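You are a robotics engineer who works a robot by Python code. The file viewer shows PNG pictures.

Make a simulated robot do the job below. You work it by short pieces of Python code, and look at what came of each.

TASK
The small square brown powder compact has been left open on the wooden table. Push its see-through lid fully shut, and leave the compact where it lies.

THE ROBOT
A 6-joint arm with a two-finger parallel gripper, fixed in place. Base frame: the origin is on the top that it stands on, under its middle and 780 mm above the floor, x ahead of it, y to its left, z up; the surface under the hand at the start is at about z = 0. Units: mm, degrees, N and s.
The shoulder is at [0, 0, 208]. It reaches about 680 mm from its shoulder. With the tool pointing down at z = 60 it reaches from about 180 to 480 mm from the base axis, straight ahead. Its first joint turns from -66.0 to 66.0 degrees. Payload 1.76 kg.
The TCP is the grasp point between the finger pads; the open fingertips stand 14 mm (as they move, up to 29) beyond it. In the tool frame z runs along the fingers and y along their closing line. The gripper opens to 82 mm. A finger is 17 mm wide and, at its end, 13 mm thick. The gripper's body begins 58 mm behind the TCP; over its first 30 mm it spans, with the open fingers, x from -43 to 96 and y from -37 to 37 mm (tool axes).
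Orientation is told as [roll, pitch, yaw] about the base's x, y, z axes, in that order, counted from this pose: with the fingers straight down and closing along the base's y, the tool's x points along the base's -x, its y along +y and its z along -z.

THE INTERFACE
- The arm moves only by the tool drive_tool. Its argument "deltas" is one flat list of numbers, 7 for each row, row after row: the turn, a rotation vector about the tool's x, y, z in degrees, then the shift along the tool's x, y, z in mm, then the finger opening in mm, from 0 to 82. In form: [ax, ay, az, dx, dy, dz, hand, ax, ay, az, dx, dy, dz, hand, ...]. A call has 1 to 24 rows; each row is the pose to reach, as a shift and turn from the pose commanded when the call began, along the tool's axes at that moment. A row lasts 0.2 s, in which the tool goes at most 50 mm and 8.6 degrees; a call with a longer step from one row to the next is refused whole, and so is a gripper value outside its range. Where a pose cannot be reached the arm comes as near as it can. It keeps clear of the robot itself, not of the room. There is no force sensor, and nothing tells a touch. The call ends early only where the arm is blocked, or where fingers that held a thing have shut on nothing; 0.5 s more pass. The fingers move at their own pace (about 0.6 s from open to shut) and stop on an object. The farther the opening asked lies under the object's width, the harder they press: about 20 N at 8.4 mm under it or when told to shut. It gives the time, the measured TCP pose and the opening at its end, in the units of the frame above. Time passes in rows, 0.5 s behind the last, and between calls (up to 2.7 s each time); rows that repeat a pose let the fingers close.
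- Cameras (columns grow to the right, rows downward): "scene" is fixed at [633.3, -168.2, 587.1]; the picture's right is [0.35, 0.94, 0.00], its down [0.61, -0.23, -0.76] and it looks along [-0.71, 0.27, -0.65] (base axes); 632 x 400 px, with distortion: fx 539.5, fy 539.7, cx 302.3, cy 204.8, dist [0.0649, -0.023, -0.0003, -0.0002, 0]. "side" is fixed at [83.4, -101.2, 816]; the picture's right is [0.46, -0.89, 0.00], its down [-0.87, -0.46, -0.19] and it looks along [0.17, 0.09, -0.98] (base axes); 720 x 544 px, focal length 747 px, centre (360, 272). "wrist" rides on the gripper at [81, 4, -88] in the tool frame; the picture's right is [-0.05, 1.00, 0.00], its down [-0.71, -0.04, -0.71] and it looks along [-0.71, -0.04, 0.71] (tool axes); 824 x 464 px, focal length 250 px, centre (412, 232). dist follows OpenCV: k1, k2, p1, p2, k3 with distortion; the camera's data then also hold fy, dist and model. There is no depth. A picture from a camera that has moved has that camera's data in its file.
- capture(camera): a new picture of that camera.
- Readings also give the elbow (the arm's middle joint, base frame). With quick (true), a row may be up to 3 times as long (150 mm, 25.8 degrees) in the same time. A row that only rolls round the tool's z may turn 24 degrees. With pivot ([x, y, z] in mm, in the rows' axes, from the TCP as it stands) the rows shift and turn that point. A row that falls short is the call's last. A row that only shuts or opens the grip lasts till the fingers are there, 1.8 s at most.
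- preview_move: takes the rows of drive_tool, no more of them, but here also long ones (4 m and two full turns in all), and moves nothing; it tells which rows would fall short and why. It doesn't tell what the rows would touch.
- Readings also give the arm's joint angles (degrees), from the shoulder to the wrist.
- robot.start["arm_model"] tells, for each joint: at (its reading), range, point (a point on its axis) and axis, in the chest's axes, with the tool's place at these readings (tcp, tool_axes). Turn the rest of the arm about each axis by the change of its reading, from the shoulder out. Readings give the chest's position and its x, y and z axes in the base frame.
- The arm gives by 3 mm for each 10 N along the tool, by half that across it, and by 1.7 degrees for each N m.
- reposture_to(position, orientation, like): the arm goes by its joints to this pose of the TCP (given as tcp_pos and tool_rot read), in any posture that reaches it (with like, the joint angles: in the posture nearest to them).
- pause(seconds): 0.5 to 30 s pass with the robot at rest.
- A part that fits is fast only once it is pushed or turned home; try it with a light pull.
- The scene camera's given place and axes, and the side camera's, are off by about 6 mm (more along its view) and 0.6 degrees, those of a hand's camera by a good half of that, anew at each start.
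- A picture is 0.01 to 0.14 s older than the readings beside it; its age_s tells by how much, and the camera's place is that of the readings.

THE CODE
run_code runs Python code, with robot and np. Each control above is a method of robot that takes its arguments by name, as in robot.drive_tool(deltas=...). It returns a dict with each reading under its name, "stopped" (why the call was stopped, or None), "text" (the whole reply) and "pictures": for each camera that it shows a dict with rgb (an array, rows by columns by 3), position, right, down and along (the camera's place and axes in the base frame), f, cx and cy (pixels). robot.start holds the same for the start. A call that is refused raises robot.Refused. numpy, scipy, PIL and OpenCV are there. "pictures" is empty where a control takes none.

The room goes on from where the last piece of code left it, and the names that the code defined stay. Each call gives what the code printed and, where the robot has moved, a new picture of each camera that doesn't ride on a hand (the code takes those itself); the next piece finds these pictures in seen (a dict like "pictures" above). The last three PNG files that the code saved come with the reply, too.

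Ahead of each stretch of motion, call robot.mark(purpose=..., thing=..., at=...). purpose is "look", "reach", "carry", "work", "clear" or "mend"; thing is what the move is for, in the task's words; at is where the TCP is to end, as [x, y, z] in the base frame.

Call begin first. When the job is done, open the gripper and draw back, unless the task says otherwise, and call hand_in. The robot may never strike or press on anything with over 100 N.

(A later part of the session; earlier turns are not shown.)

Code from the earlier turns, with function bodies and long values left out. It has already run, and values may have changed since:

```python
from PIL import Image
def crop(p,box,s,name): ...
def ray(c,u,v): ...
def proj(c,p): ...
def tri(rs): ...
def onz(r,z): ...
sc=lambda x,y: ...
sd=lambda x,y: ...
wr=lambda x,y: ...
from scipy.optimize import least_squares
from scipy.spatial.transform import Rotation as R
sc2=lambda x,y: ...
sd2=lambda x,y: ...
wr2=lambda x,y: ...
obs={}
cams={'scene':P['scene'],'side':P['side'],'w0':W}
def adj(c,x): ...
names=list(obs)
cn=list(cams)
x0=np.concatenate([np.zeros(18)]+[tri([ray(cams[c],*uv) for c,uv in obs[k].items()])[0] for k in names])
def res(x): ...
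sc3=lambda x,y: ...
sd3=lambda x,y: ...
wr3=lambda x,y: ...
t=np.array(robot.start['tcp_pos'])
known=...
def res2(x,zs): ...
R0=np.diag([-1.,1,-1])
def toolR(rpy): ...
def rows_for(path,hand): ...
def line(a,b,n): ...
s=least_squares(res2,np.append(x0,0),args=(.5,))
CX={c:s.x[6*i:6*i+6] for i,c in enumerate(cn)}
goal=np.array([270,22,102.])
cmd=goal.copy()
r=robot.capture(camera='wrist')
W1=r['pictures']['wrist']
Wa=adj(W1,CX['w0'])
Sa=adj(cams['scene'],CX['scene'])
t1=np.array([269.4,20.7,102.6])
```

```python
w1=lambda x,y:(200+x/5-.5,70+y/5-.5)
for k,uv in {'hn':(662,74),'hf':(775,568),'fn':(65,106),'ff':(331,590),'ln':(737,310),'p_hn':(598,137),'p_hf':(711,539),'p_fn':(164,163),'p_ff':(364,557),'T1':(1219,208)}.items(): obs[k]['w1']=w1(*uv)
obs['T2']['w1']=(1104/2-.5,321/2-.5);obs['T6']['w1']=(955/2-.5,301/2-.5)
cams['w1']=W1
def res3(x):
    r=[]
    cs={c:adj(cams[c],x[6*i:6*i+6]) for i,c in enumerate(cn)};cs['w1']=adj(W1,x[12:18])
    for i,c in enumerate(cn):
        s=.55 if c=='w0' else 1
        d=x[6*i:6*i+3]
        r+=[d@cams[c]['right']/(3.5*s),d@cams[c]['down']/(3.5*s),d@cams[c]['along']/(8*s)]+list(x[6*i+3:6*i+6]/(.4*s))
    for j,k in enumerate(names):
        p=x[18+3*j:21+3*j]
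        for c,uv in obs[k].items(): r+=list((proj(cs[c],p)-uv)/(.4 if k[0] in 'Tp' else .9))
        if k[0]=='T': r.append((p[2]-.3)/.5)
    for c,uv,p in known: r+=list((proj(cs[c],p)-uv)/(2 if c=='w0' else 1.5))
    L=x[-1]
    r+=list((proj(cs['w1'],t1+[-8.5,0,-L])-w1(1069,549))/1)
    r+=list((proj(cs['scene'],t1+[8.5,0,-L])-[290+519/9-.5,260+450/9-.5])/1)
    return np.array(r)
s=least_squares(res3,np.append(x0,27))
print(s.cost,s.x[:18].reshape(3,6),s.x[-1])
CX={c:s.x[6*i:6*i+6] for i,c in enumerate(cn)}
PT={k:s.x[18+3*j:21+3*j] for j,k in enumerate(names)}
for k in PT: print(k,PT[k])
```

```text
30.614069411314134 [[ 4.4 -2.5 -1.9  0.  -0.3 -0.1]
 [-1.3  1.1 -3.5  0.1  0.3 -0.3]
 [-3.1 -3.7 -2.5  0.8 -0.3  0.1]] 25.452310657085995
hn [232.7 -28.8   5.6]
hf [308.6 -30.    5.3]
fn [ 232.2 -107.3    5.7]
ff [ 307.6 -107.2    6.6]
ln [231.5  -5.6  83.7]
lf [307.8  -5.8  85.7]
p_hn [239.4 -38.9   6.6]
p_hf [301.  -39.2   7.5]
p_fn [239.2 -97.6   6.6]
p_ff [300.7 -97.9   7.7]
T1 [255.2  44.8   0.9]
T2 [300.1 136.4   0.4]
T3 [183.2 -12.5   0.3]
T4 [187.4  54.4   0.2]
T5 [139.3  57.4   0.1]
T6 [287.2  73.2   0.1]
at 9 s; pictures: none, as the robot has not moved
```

```python
def arc(th,r):
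    a=np.radians(th)
    return np.array([270,-29-r*np.cos(a)+4*np.sin(a)+12,7+r*np.sin(a)+4*np.cos(a)+25])
path=[[270,19,102],[270,13,102],[270,7,102],[270,0.5,102],[270,-6,102]]+[arc(th,70-(90-th)/45*2) for th in (90,84,78,72,66,60,54,49,45)]
print(np.array(path))
robot.mark(purpose='work',thing='see-through lid of the powder compact',at=list(map(float,path[-1])))
r=robot.drive_tool(deltas=rows_for(path,0));cmd=np.array(path[-1])
print(r['text'])
W2=robot.capture(camera='wrist')['pictures']['wrist']
crop(W2,(250,40,600,300),4,'c.png')
crop(robot.capture(camera='scene')['pictures']['scene'],(220,270,360,400),7,'a.png')
Wa=adj(W2,CX['w0'])
for k in names[:10]: print(k,(proj(Wa,PT[k])+.5-[250,40])*4)
```

```text
[[270.   19.  102. ]
 [270.   13.  102. ]
 [270.    7.  102. ]
 [270.    0.5 102. ]
 [270.   -6.  102. ]
 [270.  -13.  102. ]
 [270.  -20.3 101.8]
 [270.  -27.5 100.8]
 [270.  -34.6  99. ]
 [270.  -41.4  96.6]
 [270.  -47.9  93.5]
 [270.  -54.   89.7]
 [270.  -58.7  86.1]
 [270.  -62.3  82.9]]
clock: 12.0
tcp_pos: [268.6, -62.4, 83.9]
tool_rot: [0.2, 0.2, 0.1]
gripper_width: 0.2
joint angles: [13.0, 12.8, 0.0, 119.4, -0.2, 47.9, -12.9]
elbow: [71.4, -17.1, 426.8]
joints allow a turn about the tool's z of: [180.0, -160.0]
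chest position: [-0.7, 0.0, 208.9]
chest axes: [[1.0, 0.0, 0.0], [0.0, 1.0, 0.0], [0.0, 0.0, 1.0]]
hn [870.4 199.5]
hf [825.2 617.8]
fn [340.3 229.4]
ff [441.9 637.7]
ln [1277.3  433. ]
lf [1073.8  942.1]
p_hn [800.1 254.6]
p_hf [781.8 595.4]
p_fn [414.7 277. ]
p_ff [481.1 610.5]
at 13 s; pictures: scene, side, c.png, a.png
```

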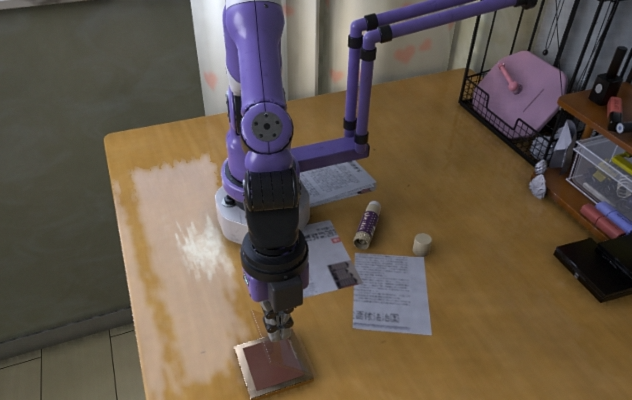

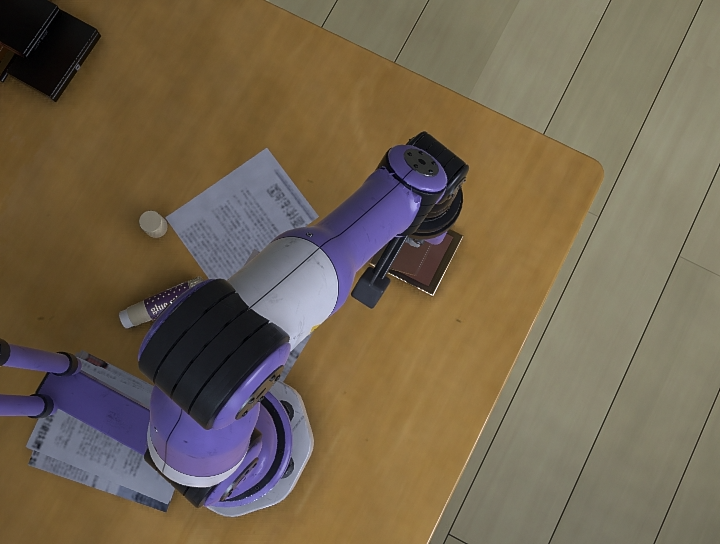

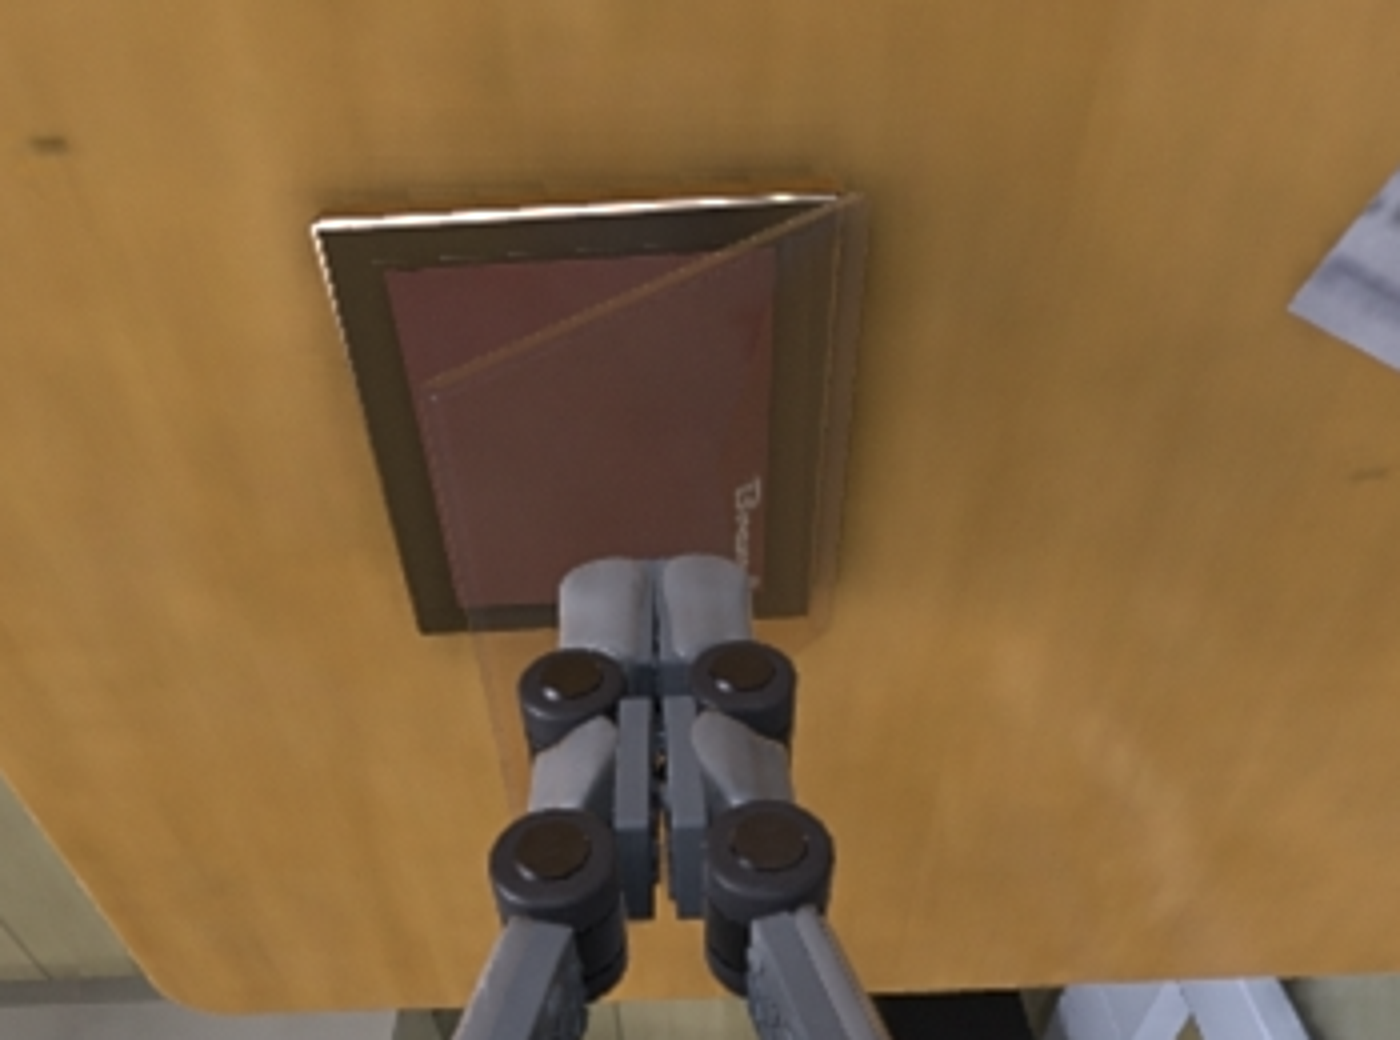

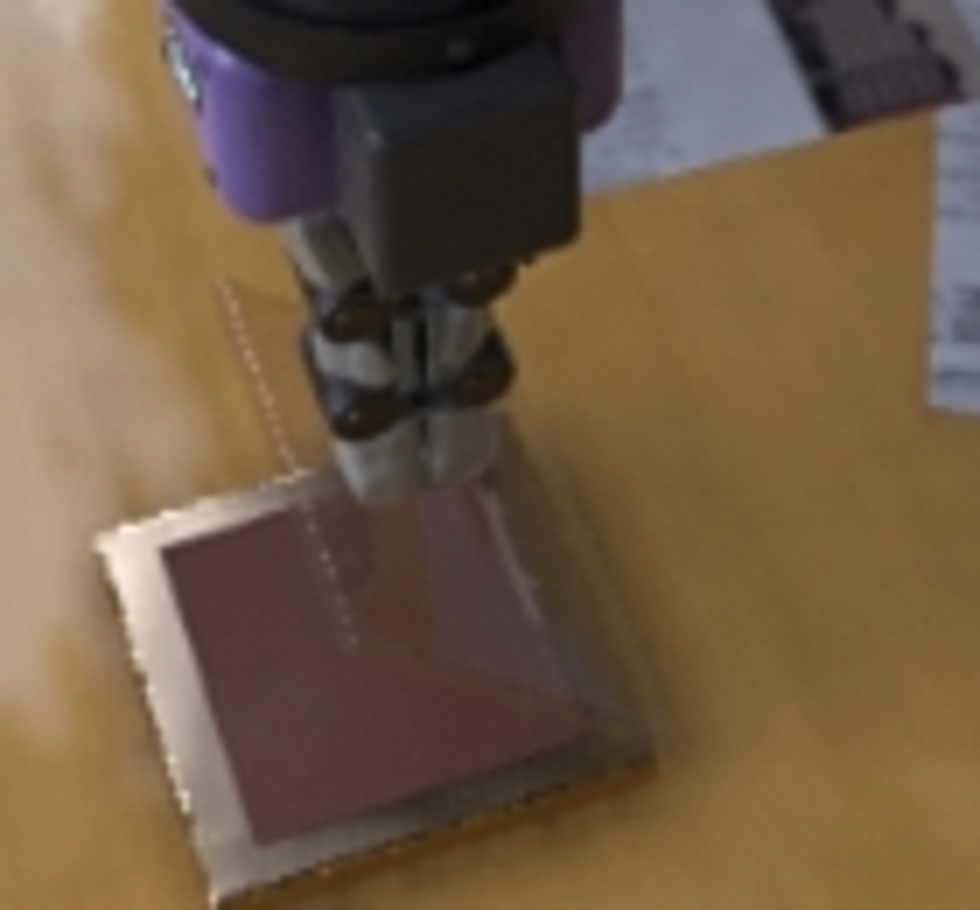

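```python
path=[arc(th,68)+[0,-dy,0] for th,dy in ((41,.3),(35,.6),(29,1),(23,1.2),(17,1.4),(11.5,1.5),(7,1.5),(3.5,1.5),(1,1.5))]
y=path[-1][1]
path+=[np.array([270,y,35]),np.array([270,y,33.5])]
print(np.array(path))
robot.mark(purpose='work',thing='see-through lid of the powder compact',at=list(map(float,path[-1])))
r=robot.drive_tool(deltas=rows_for(path,0));cmd=np.array(path[-1])
print(r['text'])
W3=robot.capture(camera='wrist')['pictures']['wrist']
crop(W3,(310,80,590,280),5,'c.png')
crop(robot.capture(camera='scene')['pictures']['scene'],(220,300,330,400),9,'a.png')
```

```text
[[270.  -66.   79.6]
 [270.  -71.   74.3]
 [270.  -75.5  68.5]
 [270.  -79.2  62.3]
 [270.  -82.3  55.7]
 [270.  -84.3  49.5]
 [270.  -85.5  44.3]
 [270.  -86.1  40.1]
 [270.  -86.4  37.2]
 [270.  -86.4  35. ]
 [270.  -86.4  33.5]]
clock: 15.1
tcp_pos: [270.9, -85.9, 40.3]
tool_rot: [0.3, 0.1, 0.1]
gripper_width: 0.2
joint angles: [17.8, 21.8, 0.0, 119.3, -0.3, 39.1, -17.6]
elbow: [102.0, -31.6, 412.6]
joints allow a turn about the tool's z of: [190.0, -150.0]
chest position: [-0.7, 0.0, 208.9]
chest axes: [[1.0, 0.0, 0.0001], [0.0, 1.0, 0.0], [-0.0001, 0.0, 1.0]]
at 16 s; pictures: scene, side, c.png, a.png
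```

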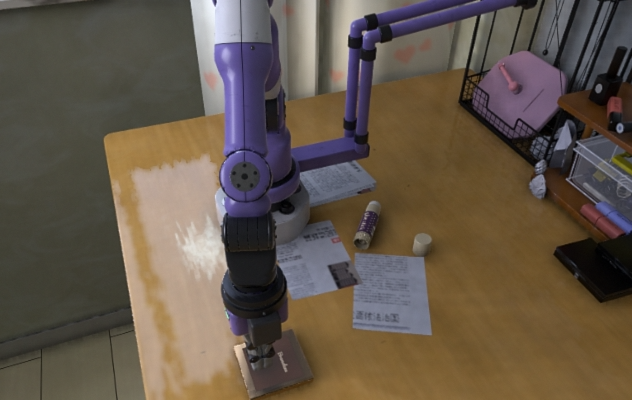

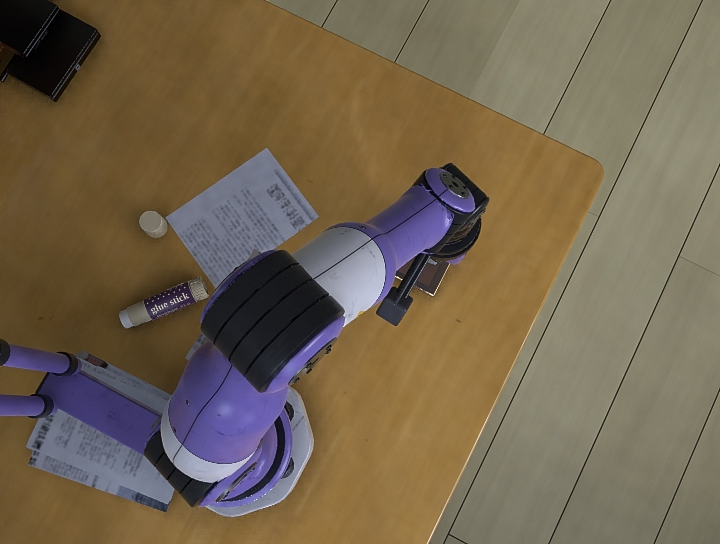

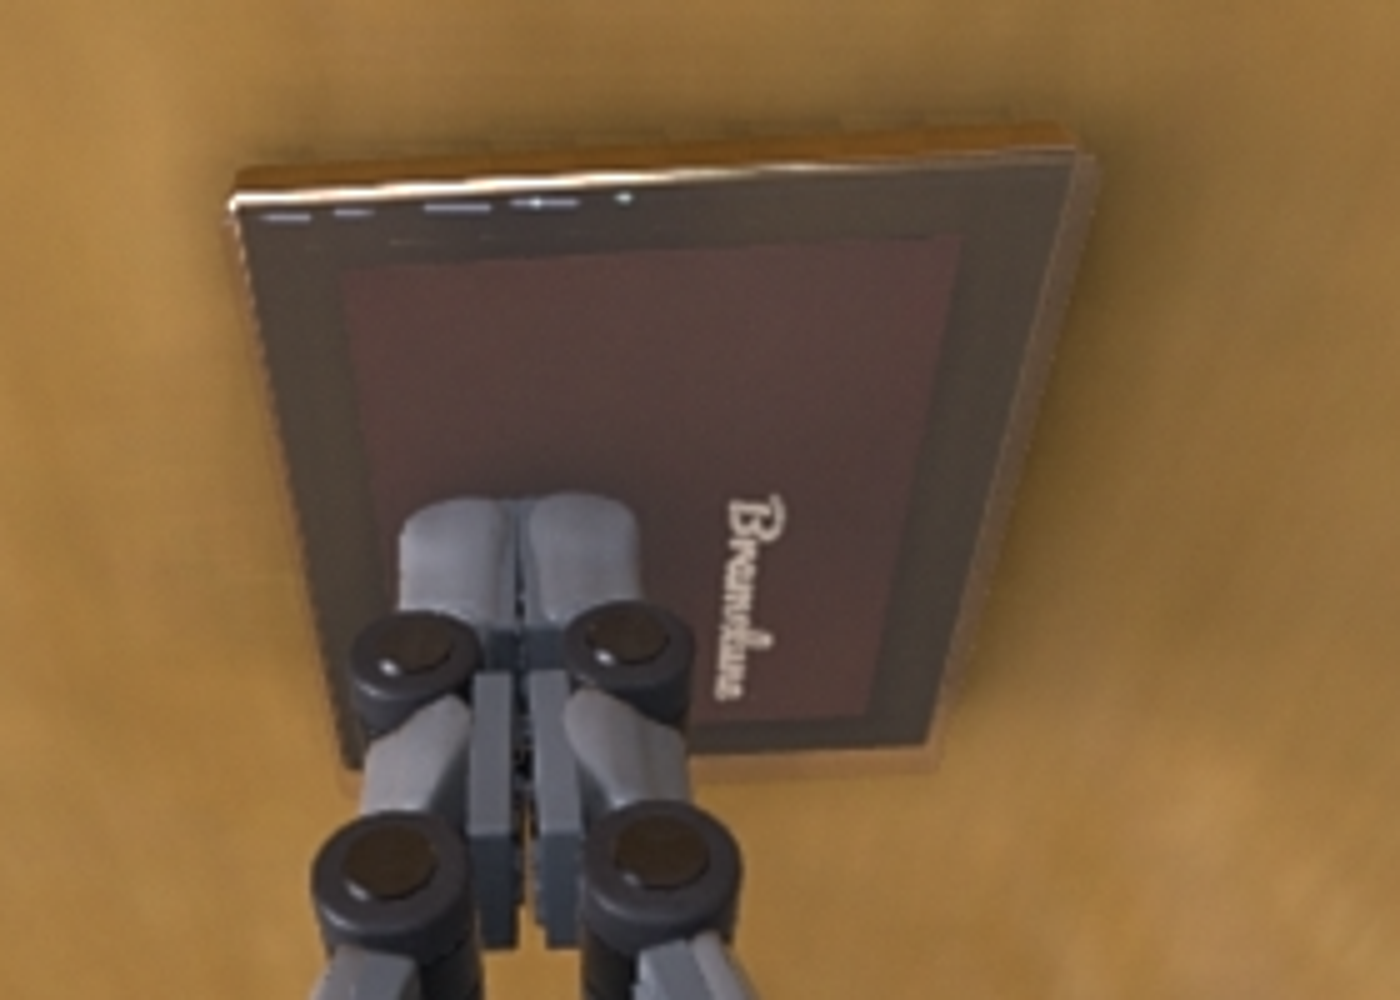

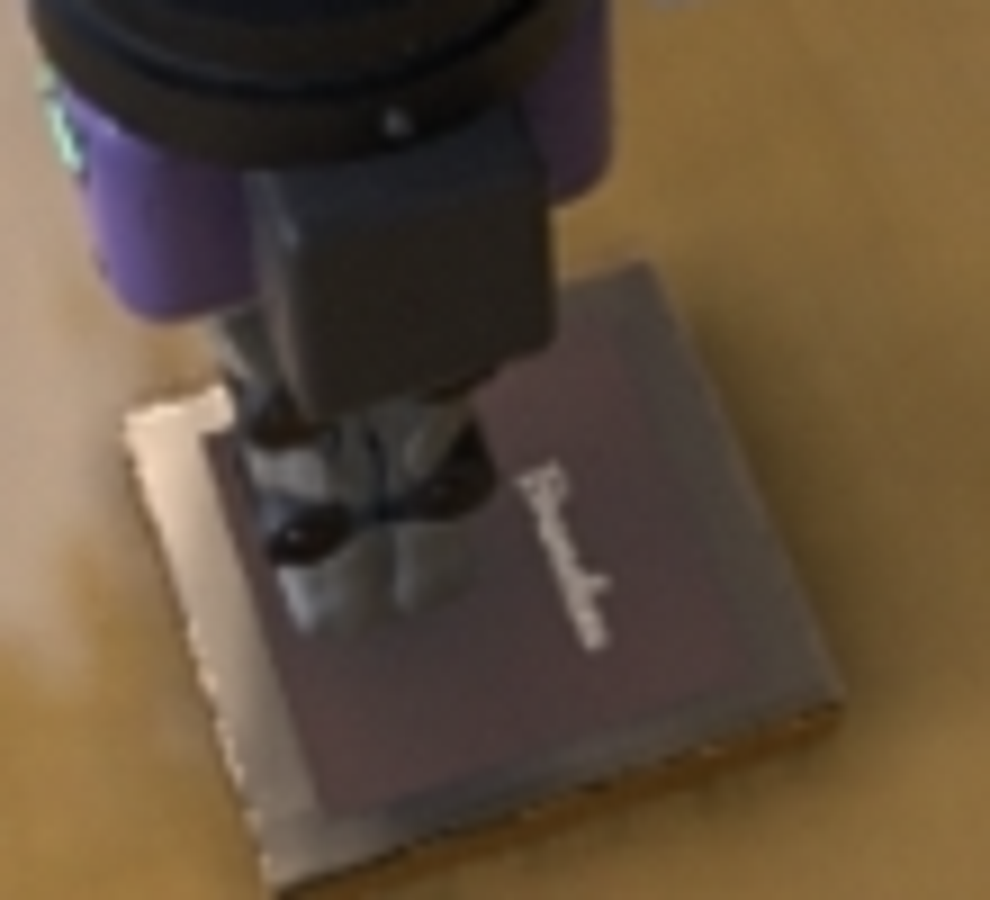

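```python
im=W3['rgb'].astype(float)
def enh(im,box,sx,sy,name):
    x0_,y0_,x1_,y1_=box
    c=im[y0_:y1_,x0_:x1_]
    lo=np.percentile(c,1,axis=(0,1));hi=np.percentile(c,95,axis=(0,1))
    c=np.clip((c-lo)/(hi-lo),0,1)*255
    Image.fromarray(c.astype(np.uint8)).resize(((x1_-x0_)*sx,(y1_-y0_)*sy),Image.BICUBIC).save(name)
enh(im,(345,95,540,135),8,16,'a.png')
enh(im,(365,215,510,250),10,16,'b.png')
Wa=adj(W3,CX['w0'])
for z in (7,11,13):
    print(z,[(proj(Wa,[308,yy,z])+.5-[365,215])*[10,16] for yy in(-110,-31)])
```

```text
7 [array([157.5, 329. ]), array([1331.5,  235.3])]
11 [array([153.3, 398. ]), array([1347.4,  303.5])]
13 [array([151.1, 433.4]), array([1355.5,  338.5])]
at 16 s; pictures: a.png, b.png
```

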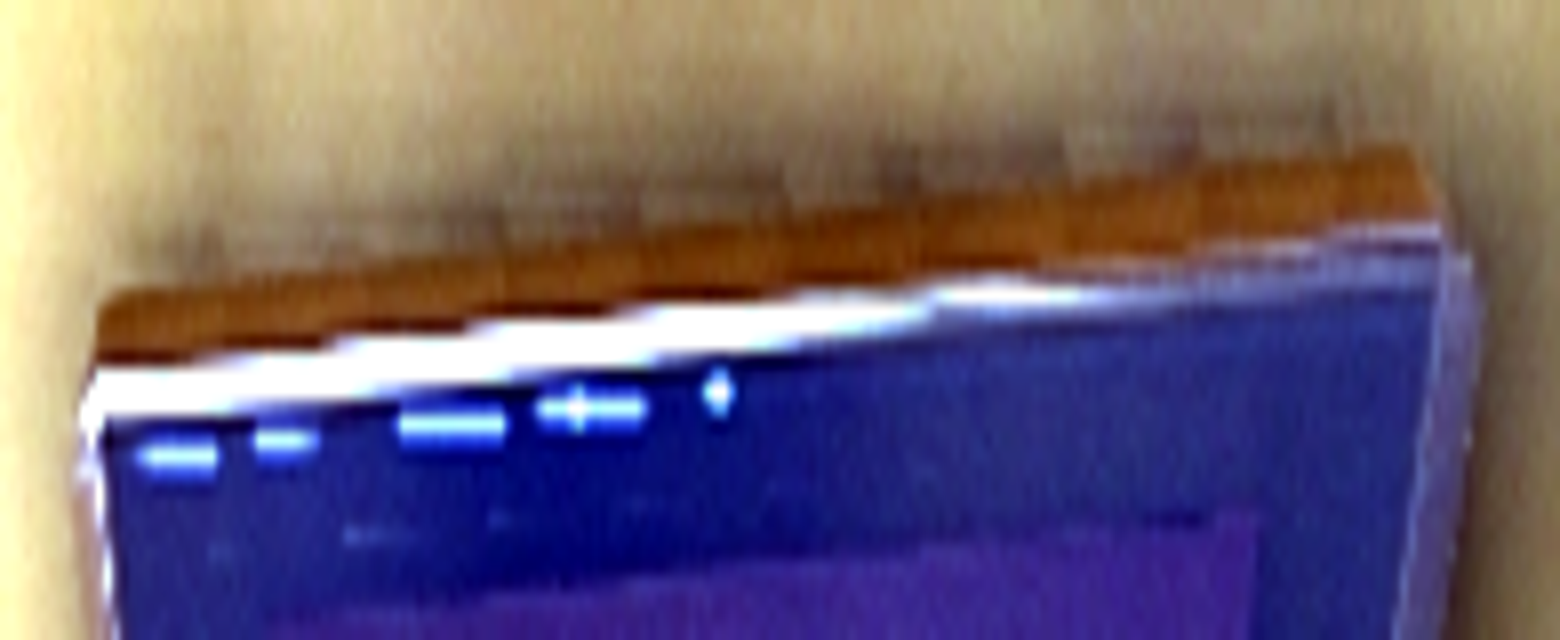

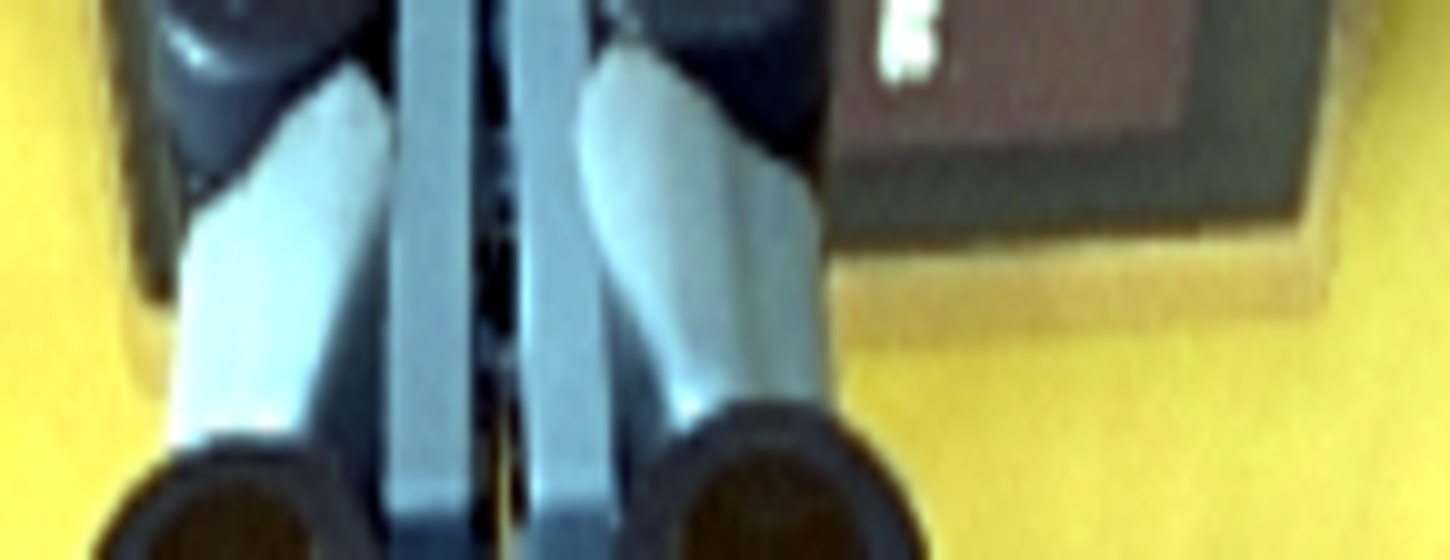

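```python
goal=np.array([270,cmd[1],150.])
robot.mark(purpose='clear',thing='powder compact',at=goal.tolist())
r=robot.drive_tool(deltas=rows_for(line(cmd,goal,7),[0,0,82,82,82,82,82]));cmd=goal
print(r['text'])
W4=robot.capture(camera='wrist')['pictures']['wrist']
crop(W4,(350,30,510,170),8,'c.png')
crop(robot.capture(camera='scene')['pictures']['scene'],(220,300,330,400),9,'a.png')
```

```text
clock: 17.6
tcp_pos: [270.6, -86.4, 150.3]
tool_rot: [0.0, -0.2, -0.1]
gripper_width: 81.8
joint angles: [17.8, 6.1, 0.0, 110.5, -0.1, 63.2, -17.5]
elbow: [49.1, -14.9, 434.7]
joints allow a turn about the tool's z of: [190.0, -150.0]
chest position: [-0.7, 0.0, 208.9]
chest axes: [[1.0, 0.0, 0.0], [0.0, 1.0, 0.0], [0.0, 0.0, 1.0]]
at 18 s; pictures: scene, side, c.png, a.png
```

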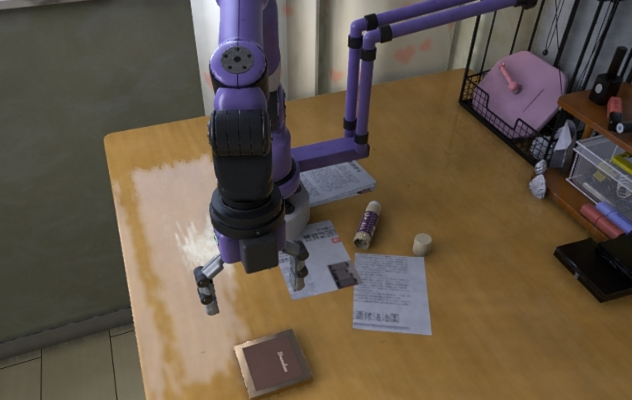

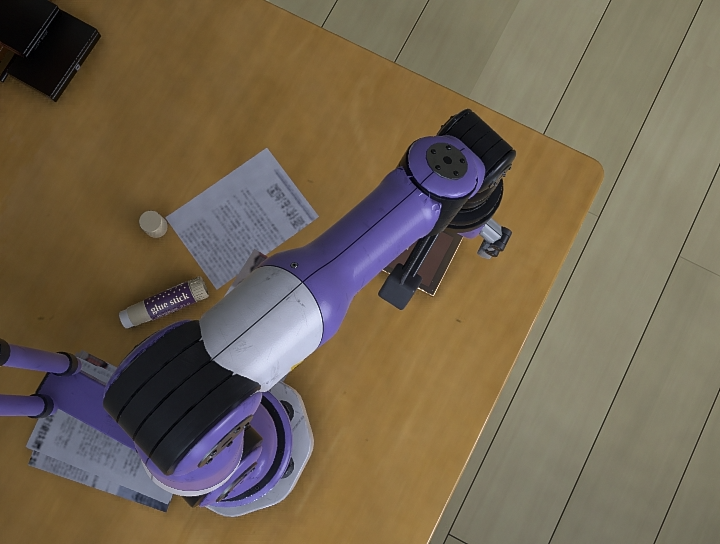

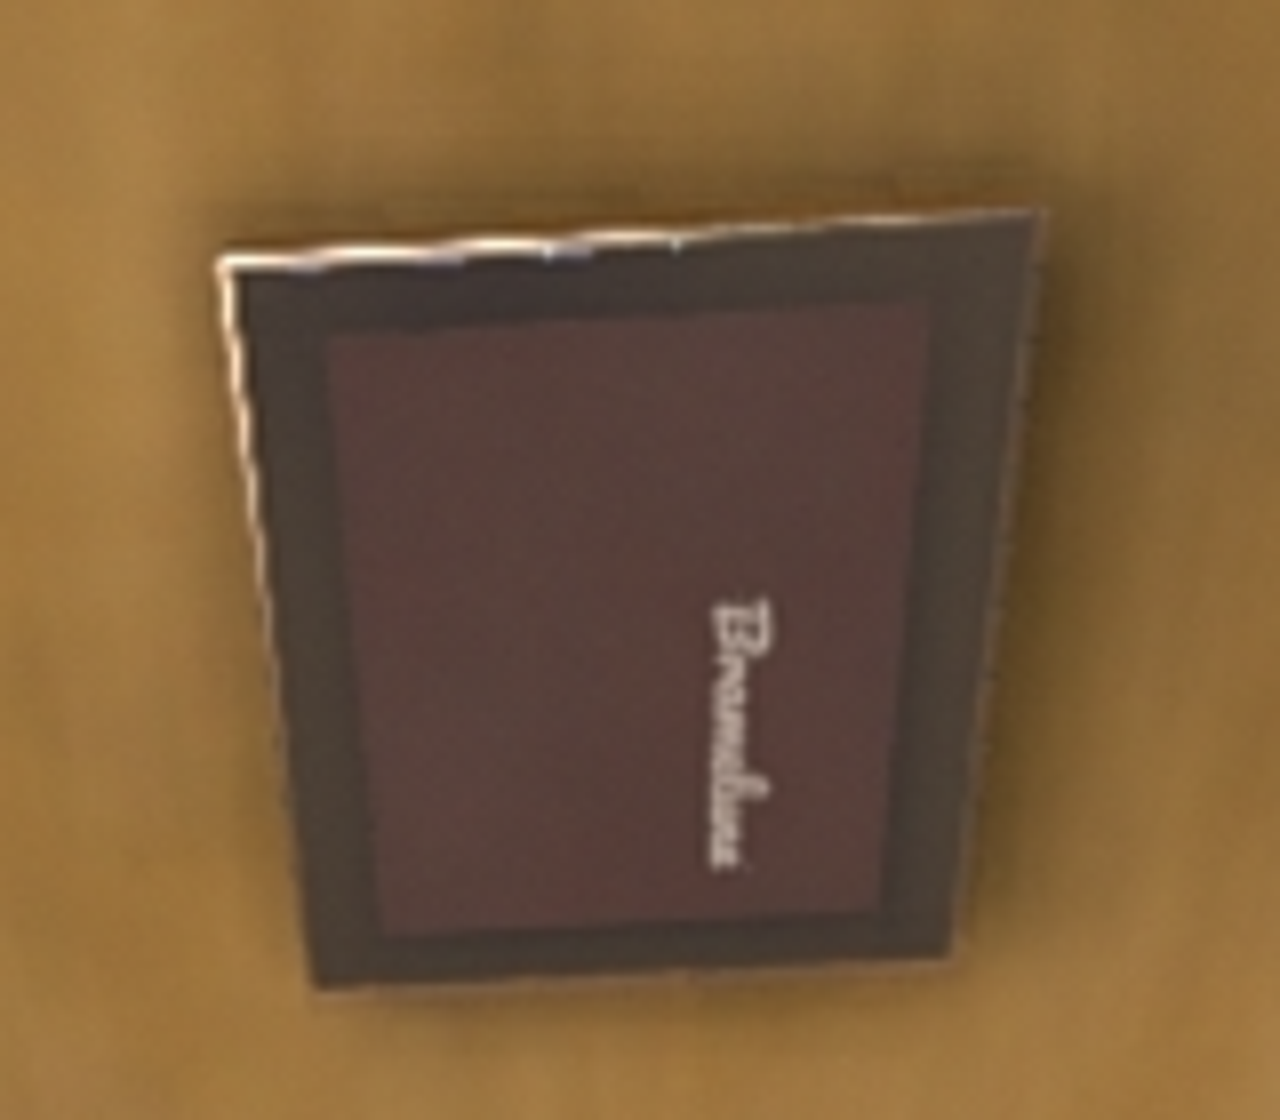

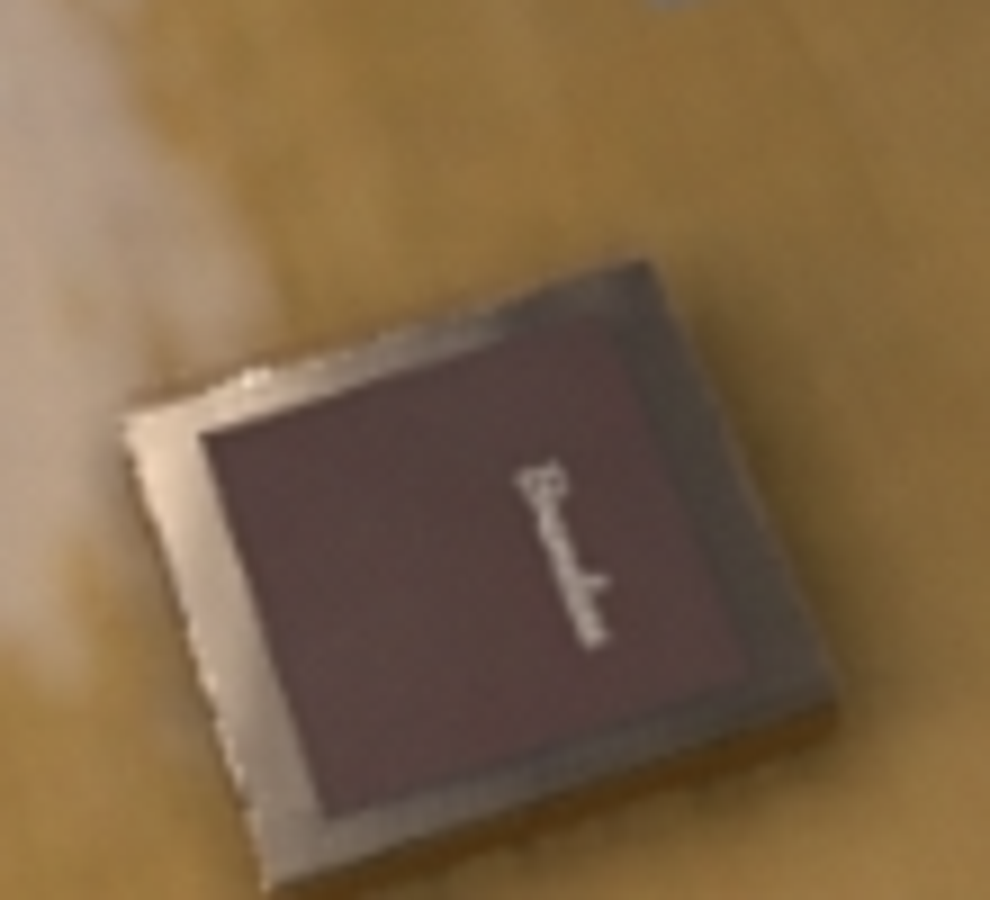

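Request:
hand_in()

```text
Handed in.
```

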